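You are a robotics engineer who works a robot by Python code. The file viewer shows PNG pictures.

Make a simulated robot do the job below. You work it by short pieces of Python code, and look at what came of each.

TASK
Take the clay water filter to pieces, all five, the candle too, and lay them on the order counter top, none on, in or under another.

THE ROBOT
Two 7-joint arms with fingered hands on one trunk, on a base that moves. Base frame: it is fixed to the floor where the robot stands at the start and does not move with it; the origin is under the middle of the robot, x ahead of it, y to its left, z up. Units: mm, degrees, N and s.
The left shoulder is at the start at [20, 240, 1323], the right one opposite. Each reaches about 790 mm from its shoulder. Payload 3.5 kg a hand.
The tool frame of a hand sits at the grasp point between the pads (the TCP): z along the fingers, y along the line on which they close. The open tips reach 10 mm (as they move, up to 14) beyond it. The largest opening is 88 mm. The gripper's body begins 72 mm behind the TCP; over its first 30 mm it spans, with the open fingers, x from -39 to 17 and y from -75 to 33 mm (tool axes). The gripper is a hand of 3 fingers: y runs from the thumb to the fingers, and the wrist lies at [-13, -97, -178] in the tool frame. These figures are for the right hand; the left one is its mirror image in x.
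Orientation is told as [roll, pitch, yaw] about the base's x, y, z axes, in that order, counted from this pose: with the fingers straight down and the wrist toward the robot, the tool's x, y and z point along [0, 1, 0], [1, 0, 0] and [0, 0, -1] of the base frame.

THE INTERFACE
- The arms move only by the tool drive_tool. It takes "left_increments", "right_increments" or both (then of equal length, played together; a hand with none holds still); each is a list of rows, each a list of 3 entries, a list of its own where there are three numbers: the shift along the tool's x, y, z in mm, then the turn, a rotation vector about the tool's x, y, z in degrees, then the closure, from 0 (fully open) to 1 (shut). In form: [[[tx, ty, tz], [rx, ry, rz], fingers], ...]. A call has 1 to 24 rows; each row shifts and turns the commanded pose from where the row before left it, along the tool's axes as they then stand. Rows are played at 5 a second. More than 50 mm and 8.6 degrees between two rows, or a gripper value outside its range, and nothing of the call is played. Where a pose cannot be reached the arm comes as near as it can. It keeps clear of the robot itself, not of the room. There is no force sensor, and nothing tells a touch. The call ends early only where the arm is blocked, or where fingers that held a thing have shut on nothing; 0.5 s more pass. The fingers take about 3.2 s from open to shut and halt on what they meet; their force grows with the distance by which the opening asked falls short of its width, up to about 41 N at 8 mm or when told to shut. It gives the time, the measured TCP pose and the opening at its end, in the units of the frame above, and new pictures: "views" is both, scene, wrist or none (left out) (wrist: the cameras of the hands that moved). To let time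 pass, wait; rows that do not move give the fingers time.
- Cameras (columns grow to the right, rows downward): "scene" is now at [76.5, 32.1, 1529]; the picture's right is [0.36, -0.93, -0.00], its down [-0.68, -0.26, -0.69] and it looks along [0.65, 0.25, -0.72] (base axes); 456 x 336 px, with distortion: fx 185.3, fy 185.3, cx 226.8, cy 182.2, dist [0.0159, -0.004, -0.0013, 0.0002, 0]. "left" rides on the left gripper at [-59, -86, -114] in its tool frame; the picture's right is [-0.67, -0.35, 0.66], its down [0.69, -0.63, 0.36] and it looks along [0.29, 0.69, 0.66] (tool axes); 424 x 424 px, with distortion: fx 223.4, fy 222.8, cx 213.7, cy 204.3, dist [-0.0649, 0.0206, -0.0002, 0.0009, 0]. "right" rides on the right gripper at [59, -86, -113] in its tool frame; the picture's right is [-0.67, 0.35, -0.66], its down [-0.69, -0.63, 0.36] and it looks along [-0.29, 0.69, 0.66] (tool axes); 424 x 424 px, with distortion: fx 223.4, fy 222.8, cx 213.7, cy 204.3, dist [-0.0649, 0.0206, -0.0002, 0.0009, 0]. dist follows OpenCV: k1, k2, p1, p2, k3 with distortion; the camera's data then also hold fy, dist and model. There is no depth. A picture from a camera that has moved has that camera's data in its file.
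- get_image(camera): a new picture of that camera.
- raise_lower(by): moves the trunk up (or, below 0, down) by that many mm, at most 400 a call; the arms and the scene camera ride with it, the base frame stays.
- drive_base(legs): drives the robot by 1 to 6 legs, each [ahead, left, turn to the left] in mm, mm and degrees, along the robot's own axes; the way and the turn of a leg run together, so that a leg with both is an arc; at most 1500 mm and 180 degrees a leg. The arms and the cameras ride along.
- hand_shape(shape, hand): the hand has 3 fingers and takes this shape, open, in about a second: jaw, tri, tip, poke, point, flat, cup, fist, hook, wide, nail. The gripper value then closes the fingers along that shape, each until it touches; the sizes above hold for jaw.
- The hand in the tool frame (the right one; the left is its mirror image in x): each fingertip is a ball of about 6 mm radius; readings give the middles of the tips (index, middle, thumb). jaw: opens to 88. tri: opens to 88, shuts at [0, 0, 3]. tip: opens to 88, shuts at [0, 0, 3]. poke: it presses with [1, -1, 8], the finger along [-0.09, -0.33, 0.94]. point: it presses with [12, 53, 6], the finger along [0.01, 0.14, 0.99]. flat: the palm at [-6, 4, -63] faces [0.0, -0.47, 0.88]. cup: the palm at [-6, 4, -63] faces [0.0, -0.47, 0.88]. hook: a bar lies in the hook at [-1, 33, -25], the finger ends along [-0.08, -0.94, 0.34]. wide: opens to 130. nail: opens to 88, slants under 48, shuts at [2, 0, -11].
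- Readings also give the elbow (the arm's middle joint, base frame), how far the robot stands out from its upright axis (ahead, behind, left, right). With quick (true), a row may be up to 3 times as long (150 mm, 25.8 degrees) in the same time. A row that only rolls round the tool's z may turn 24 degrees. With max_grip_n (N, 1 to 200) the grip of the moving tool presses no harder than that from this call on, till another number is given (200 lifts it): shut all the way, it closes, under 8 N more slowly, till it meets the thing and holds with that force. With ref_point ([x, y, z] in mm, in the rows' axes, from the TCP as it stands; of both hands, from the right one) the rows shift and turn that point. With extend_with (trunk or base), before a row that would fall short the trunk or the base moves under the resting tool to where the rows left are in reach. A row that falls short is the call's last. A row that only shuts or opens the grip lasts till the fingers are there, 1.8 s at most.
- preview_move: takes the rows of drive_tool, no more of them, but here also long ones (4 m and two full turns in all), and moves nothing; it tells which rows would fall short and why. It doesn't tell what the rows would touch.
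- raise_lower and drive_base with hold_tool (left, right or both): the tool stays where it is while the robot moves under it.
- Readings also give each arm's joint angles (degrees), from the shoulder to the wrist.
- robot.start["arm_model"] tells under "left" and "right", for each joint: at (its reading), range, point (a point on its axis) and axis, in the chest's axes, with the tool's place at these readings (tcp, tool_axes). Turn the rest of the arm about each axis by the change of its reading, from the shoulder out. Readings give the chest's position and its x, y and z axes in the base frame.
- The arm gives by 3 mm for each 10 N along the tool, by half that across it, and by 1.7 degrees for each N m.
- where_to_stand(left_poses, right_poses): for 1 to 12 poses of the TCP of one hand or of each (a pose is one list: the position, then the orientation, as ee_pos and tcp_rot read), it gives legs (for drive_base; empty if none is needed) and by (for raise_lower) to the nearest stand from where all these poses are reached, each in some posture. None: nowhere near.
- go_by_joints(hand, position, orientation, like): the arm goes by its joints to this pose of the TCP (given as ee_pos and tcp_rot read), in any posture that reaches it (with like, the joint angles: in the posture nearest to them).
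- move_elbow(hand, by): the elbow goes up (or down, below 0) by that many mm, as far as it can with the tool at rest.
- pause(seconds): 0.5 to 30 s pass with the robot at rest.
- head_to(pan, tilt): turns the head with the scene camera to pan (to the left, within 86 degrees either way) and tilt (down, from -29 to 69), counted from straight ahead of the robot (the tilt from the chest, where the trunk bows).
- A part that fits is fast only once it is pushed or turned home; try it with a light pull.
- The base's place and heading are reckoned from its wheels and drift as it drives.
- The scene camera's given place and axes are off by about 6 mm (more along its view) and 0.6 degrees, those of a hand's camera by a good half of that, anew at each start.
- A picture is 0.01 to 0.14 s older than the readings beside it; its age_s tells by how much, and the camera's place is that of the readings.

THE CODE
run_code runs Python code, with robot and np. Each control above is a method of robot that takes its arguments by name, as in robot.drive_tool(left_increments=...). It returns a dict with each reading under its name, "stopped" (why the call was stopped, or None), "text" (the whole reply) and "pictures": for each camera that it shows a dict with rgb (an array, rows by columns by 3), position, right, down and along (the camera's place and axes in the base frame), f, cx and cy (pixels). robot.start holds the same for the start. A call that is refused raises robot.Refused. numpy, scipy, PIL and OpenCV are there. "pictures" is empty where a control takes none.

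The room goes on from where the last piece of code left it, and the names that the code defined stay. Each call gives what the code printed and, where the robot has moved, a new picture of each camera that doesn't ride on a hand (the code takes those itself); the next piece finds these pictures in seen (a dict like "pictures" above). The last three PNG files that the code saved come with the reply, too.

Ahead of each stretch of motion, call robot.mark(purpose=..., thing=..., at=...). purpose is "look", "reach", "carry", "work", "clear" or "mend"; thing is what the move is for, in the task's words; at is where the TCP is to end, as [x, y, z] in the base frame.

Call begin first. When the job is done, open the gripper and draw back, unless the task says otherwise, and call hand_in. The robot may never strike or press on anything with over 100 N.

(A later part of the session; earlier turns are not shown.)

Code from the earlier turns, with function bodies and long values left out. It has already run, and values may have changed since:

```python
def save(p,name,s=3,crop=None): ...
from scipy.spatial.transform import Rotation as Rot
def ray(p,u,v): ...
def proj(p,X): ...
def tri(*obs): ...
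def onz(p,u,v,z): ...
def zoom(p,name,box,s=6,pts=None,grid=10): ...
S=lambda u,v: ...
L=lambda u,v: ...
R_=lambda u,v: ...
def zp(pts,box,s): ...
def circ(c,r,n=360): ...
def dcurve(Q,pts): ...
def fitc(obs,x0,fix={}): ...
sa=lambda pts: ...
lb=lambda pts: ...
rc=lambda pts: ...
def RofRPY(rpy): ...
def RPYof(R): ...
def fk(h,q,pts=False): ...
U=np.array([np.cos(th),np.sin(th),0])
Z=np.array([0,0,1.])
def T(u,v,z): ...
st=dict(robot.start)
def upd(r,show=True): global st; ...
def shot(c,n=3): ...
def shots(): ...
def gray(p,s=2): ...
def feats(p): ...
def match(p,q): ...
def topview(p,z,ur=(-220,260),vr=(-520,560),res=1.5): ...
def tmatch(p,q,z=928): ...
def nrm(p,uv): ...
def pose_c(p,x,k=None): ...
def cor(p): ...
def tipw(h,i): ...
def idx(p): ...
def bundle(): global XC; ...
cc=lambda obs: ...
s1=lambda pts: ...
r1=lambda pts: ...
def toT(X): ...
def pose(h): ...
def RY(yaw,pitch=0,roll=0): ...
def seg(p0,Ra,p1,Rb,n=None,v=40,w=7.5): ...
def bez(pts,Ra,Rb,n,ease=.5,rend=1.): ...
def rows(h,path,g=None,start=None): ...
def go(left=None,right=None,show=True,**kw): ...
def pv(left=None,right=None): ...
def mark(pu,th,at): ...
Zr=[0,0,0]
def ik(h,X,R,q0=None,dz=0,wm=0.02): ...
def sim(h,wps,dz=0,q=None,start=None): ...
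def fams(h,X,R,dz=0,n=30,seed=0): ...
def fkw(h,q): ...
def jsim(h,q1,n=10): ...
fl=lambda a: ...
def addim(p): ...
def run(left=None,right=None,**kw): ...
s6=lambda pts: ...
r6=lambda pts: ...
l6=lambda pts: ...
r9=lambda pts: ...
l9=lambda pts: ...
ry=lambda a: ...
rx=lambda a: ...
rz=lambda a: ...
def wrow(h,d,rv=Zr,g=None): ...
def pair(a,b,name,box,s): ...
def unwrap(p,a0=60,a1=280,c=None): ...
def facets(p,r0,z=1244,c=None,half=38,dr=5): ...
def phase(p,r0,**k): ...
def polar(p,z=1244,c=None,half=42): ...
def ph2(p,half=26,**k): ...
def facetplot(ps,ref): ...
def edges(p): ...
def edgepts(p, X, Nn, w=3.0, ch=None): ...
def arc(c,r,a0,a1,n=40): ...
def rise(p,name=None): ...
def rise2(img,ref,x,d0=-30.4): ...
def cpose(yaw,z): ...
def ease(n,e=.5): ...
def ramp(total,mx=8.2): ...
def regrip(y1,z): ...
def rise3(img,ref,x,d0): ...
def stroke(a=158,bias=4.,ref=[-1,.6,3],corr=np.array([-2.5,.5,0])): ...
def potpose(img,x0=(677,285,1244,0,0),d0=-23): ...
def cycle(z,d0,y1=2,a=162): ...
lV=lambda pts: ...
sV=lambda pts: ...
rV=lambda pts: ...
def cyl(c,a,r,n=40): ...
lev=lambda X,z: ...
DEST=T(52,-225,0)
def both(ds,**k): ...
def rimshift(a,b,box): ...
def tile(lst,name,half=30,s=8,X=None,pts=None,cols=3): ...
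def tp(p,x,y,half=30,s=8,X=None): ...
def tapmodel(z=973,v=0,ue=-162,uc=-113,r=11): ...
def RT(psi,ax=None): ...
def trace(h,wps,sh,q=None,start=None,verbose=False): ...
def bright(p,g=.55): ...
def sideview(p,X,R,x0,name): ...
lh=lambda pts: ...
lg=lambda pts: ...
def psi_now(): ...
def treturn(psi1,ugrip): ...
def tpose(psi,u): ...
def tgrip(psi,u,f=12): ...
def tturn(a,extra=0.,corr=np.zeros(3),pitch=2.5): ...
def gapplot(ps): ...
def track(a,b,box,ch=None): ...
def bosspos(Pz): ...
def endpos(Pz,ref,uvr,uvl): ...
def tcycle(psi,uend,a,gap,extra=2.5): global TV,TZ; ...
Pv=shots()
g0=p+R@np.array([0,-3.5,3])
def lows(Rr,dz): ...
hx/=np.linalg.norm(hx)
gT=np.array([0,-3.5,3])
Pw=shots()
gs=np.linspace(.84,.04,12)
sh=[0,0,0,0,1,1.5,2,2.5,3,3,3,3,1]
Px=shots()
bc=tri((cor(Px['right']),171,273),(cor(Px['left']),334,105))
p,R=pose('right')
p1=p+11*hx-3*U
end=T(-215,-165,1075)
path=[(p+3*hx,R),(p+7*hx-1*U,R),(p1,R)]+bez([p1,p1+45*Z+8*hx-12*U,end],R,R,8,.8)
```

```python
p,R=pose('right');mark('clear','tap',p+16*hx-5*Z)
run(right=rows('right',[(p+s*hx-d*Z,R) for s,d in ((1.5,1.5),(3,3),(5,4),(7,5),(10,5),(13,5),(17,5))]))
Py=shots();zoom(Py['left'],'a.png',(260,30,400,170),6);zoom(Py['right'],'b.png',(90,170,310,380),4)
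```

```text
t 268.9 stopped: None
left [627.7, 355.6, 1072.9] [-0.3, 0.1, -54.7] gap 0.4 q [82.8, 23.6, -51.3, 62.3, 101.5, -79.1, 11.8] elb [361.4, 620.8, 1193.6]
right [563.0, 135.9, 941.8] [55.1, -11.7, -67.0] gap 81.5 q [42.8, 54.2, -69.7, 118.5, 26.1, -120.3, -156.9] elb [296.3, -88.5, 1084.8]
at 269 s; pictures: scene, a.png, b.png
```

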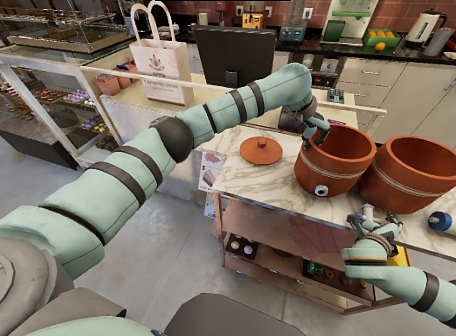

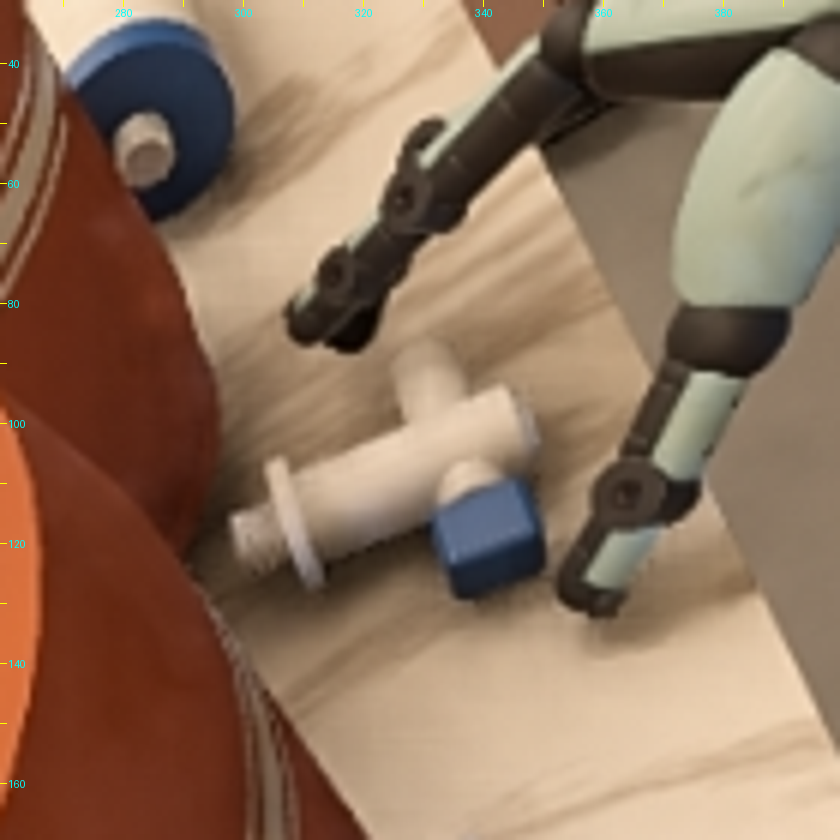

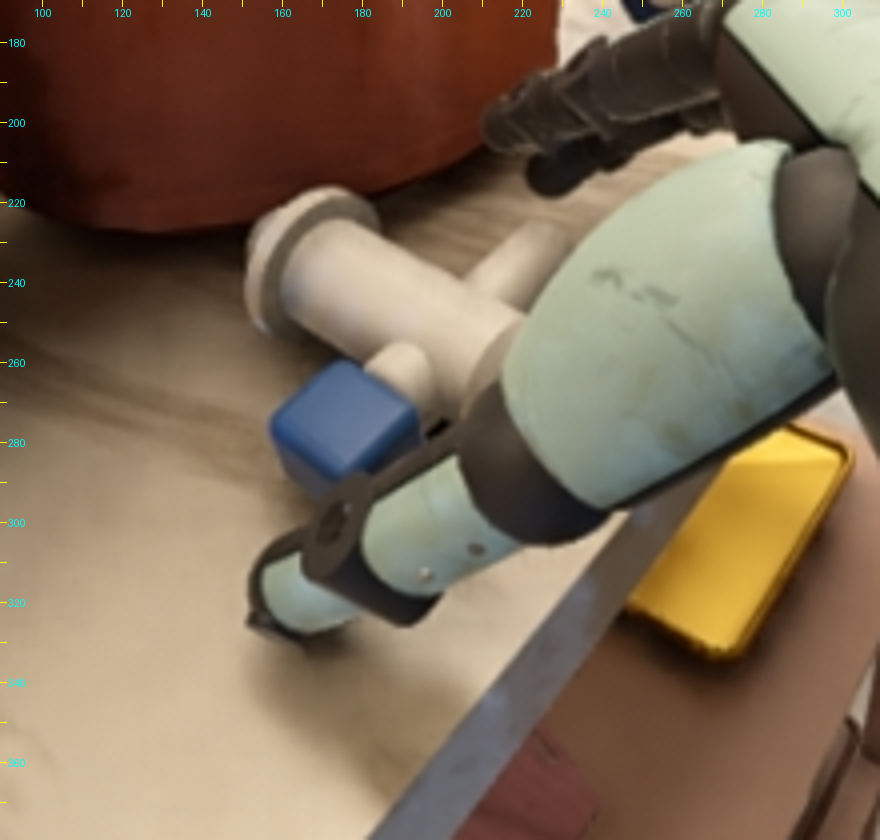

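```python
p,R=pose('right');end=T(-200,-125,1050);Re=Rot.from_rotvec(-22*hx,degrees=True).as_matrix()@R@rz(20)
pr=[(p+5*Z+1*hx,R),(p+16*Z+2*hx-2*U,R),(p+32*Z+2*hx-7*U,R)];pr+=bez([pr[-1][0],pr[-1][0]+35*Z-14*U,end],R,Re,7,.4);pr+=[pr[-1]]*7
p,R=pose('left');pl=[(p,R)]*8+[(p+10*Z,R),(p+28*Z,R),(p+50*Z,R)]+bez([p+50*Z,p+100*Z,T(-130,170,1190)],R,R,6,.4)
mark('clear','tap and lower pot',end)
run(rows('left',pl,[.92,.85,.78,.71,.64,.58,.55,.55]+[.55]*3+[.45,.35,.25,.15,.05,0]),rows('right',pr,[.04]*10+[0]*7))
Pz=shots();save(Pz['left'],'a.png',2);save(Pz['right'],'b.png',2);zoom(Pz['scene'],'c.png',(200,90,456,270),4)
```

```text
t 273.4 stopped: None
left [529.1, 440.5, 1189.8] [-0.2, 0.1, -54.6] gap 82.9 q [84.5, 48.5, -45.9, 94.4, 118.5, -92.6, 31.0] elb [320.7, 731.5, 1250.2]
right [488.9, 141.6, 1050.2] [76.9, 11.2, -75.1] gap 82.2 q [27.3, 50.1, -49.2, 142.6, 29.0, -140.0, -136.2] elb [242.6, -91.8, 1033.7]
at 273 s; pictures: scene, a.png, b.png, c.png
```

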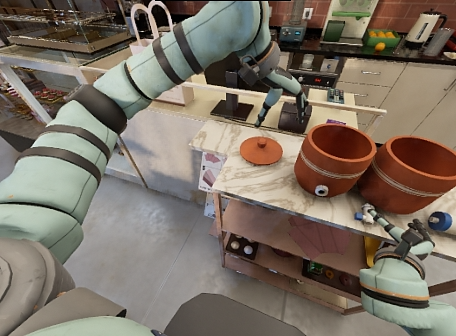

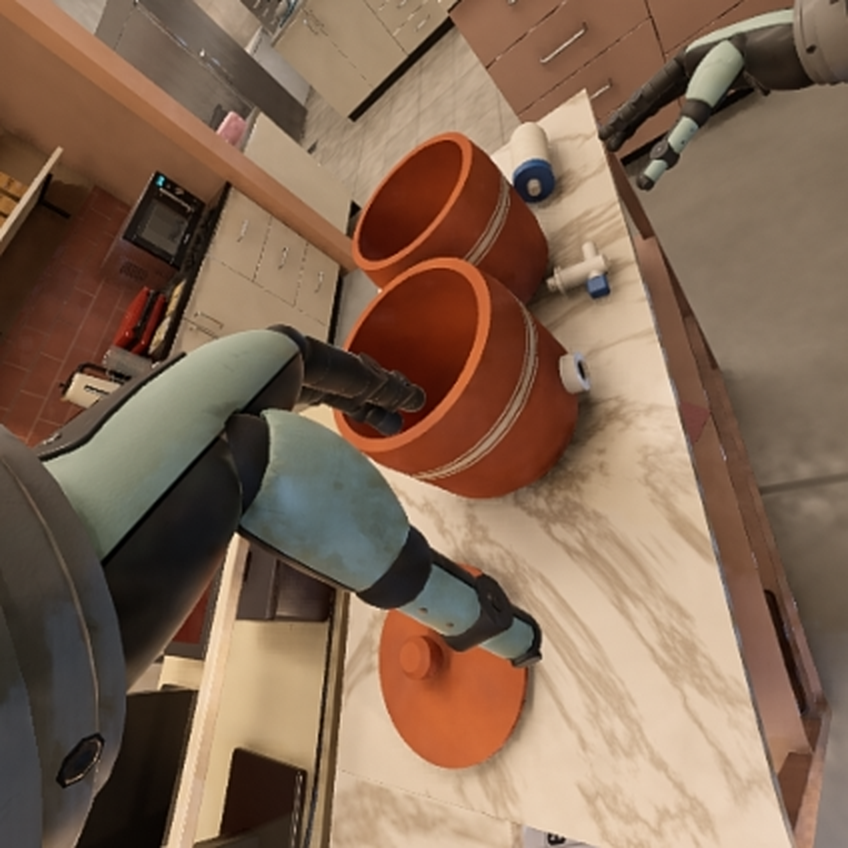

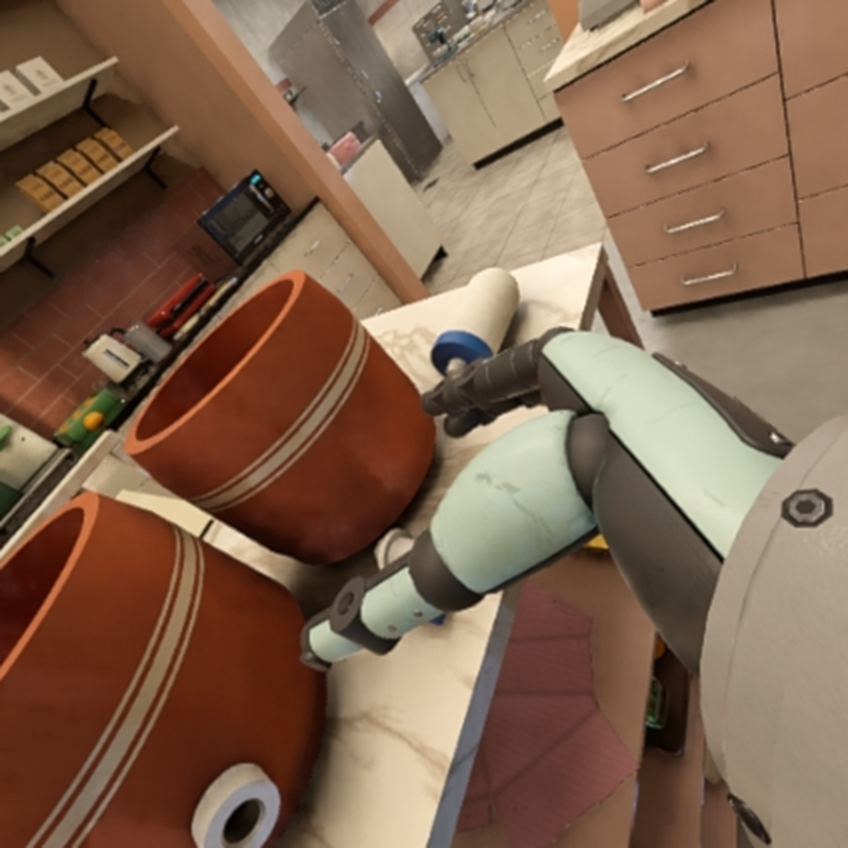

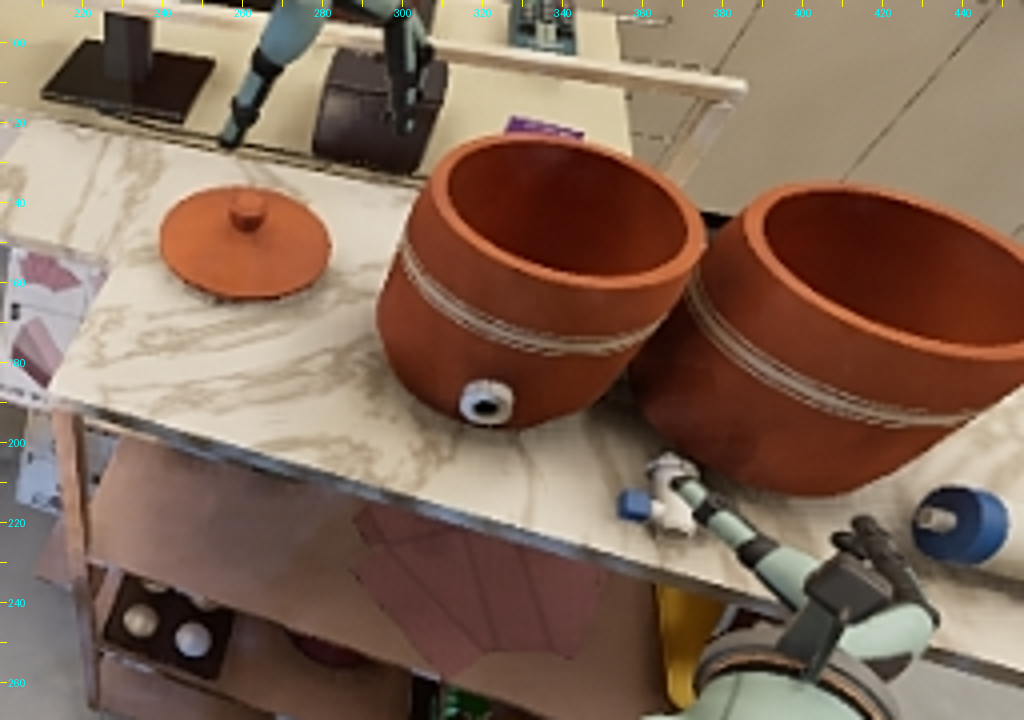

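```python
q=cor(Pz['left'])
stem=toT(onz(q,275,142.5,936));cf=toT(onz(q,267,93,947));up_=toT(DEST)
print('tap stem',stem,'to upper pot wall',round(np.hypot(*(stem-up_)[:2])-96),'to lower',round(np.hypot(*(stem[:2]-[-6,3]))-96))
print('candle foot',cf,'to upper pot wall',round(np.hypot(*(cf-up_)[:2])-96-27))
print('pots',round(np.hypot(*(up_[:2]-[-6,3]))-192),'lid to lower',round(np.hypot(81,222)-96-87))
```

```text
tap stem [ -81.2 -139.1  936. ] to upper pot wall 62 to lower 65
candle foot [ -84.  -297.5  947. ] to upper pot wall 31
pots 43 lid to lower 53
at 273 s; pictures: none, as the robot has not moved
```

Request:
hand_in()

```text
Handed in.
```

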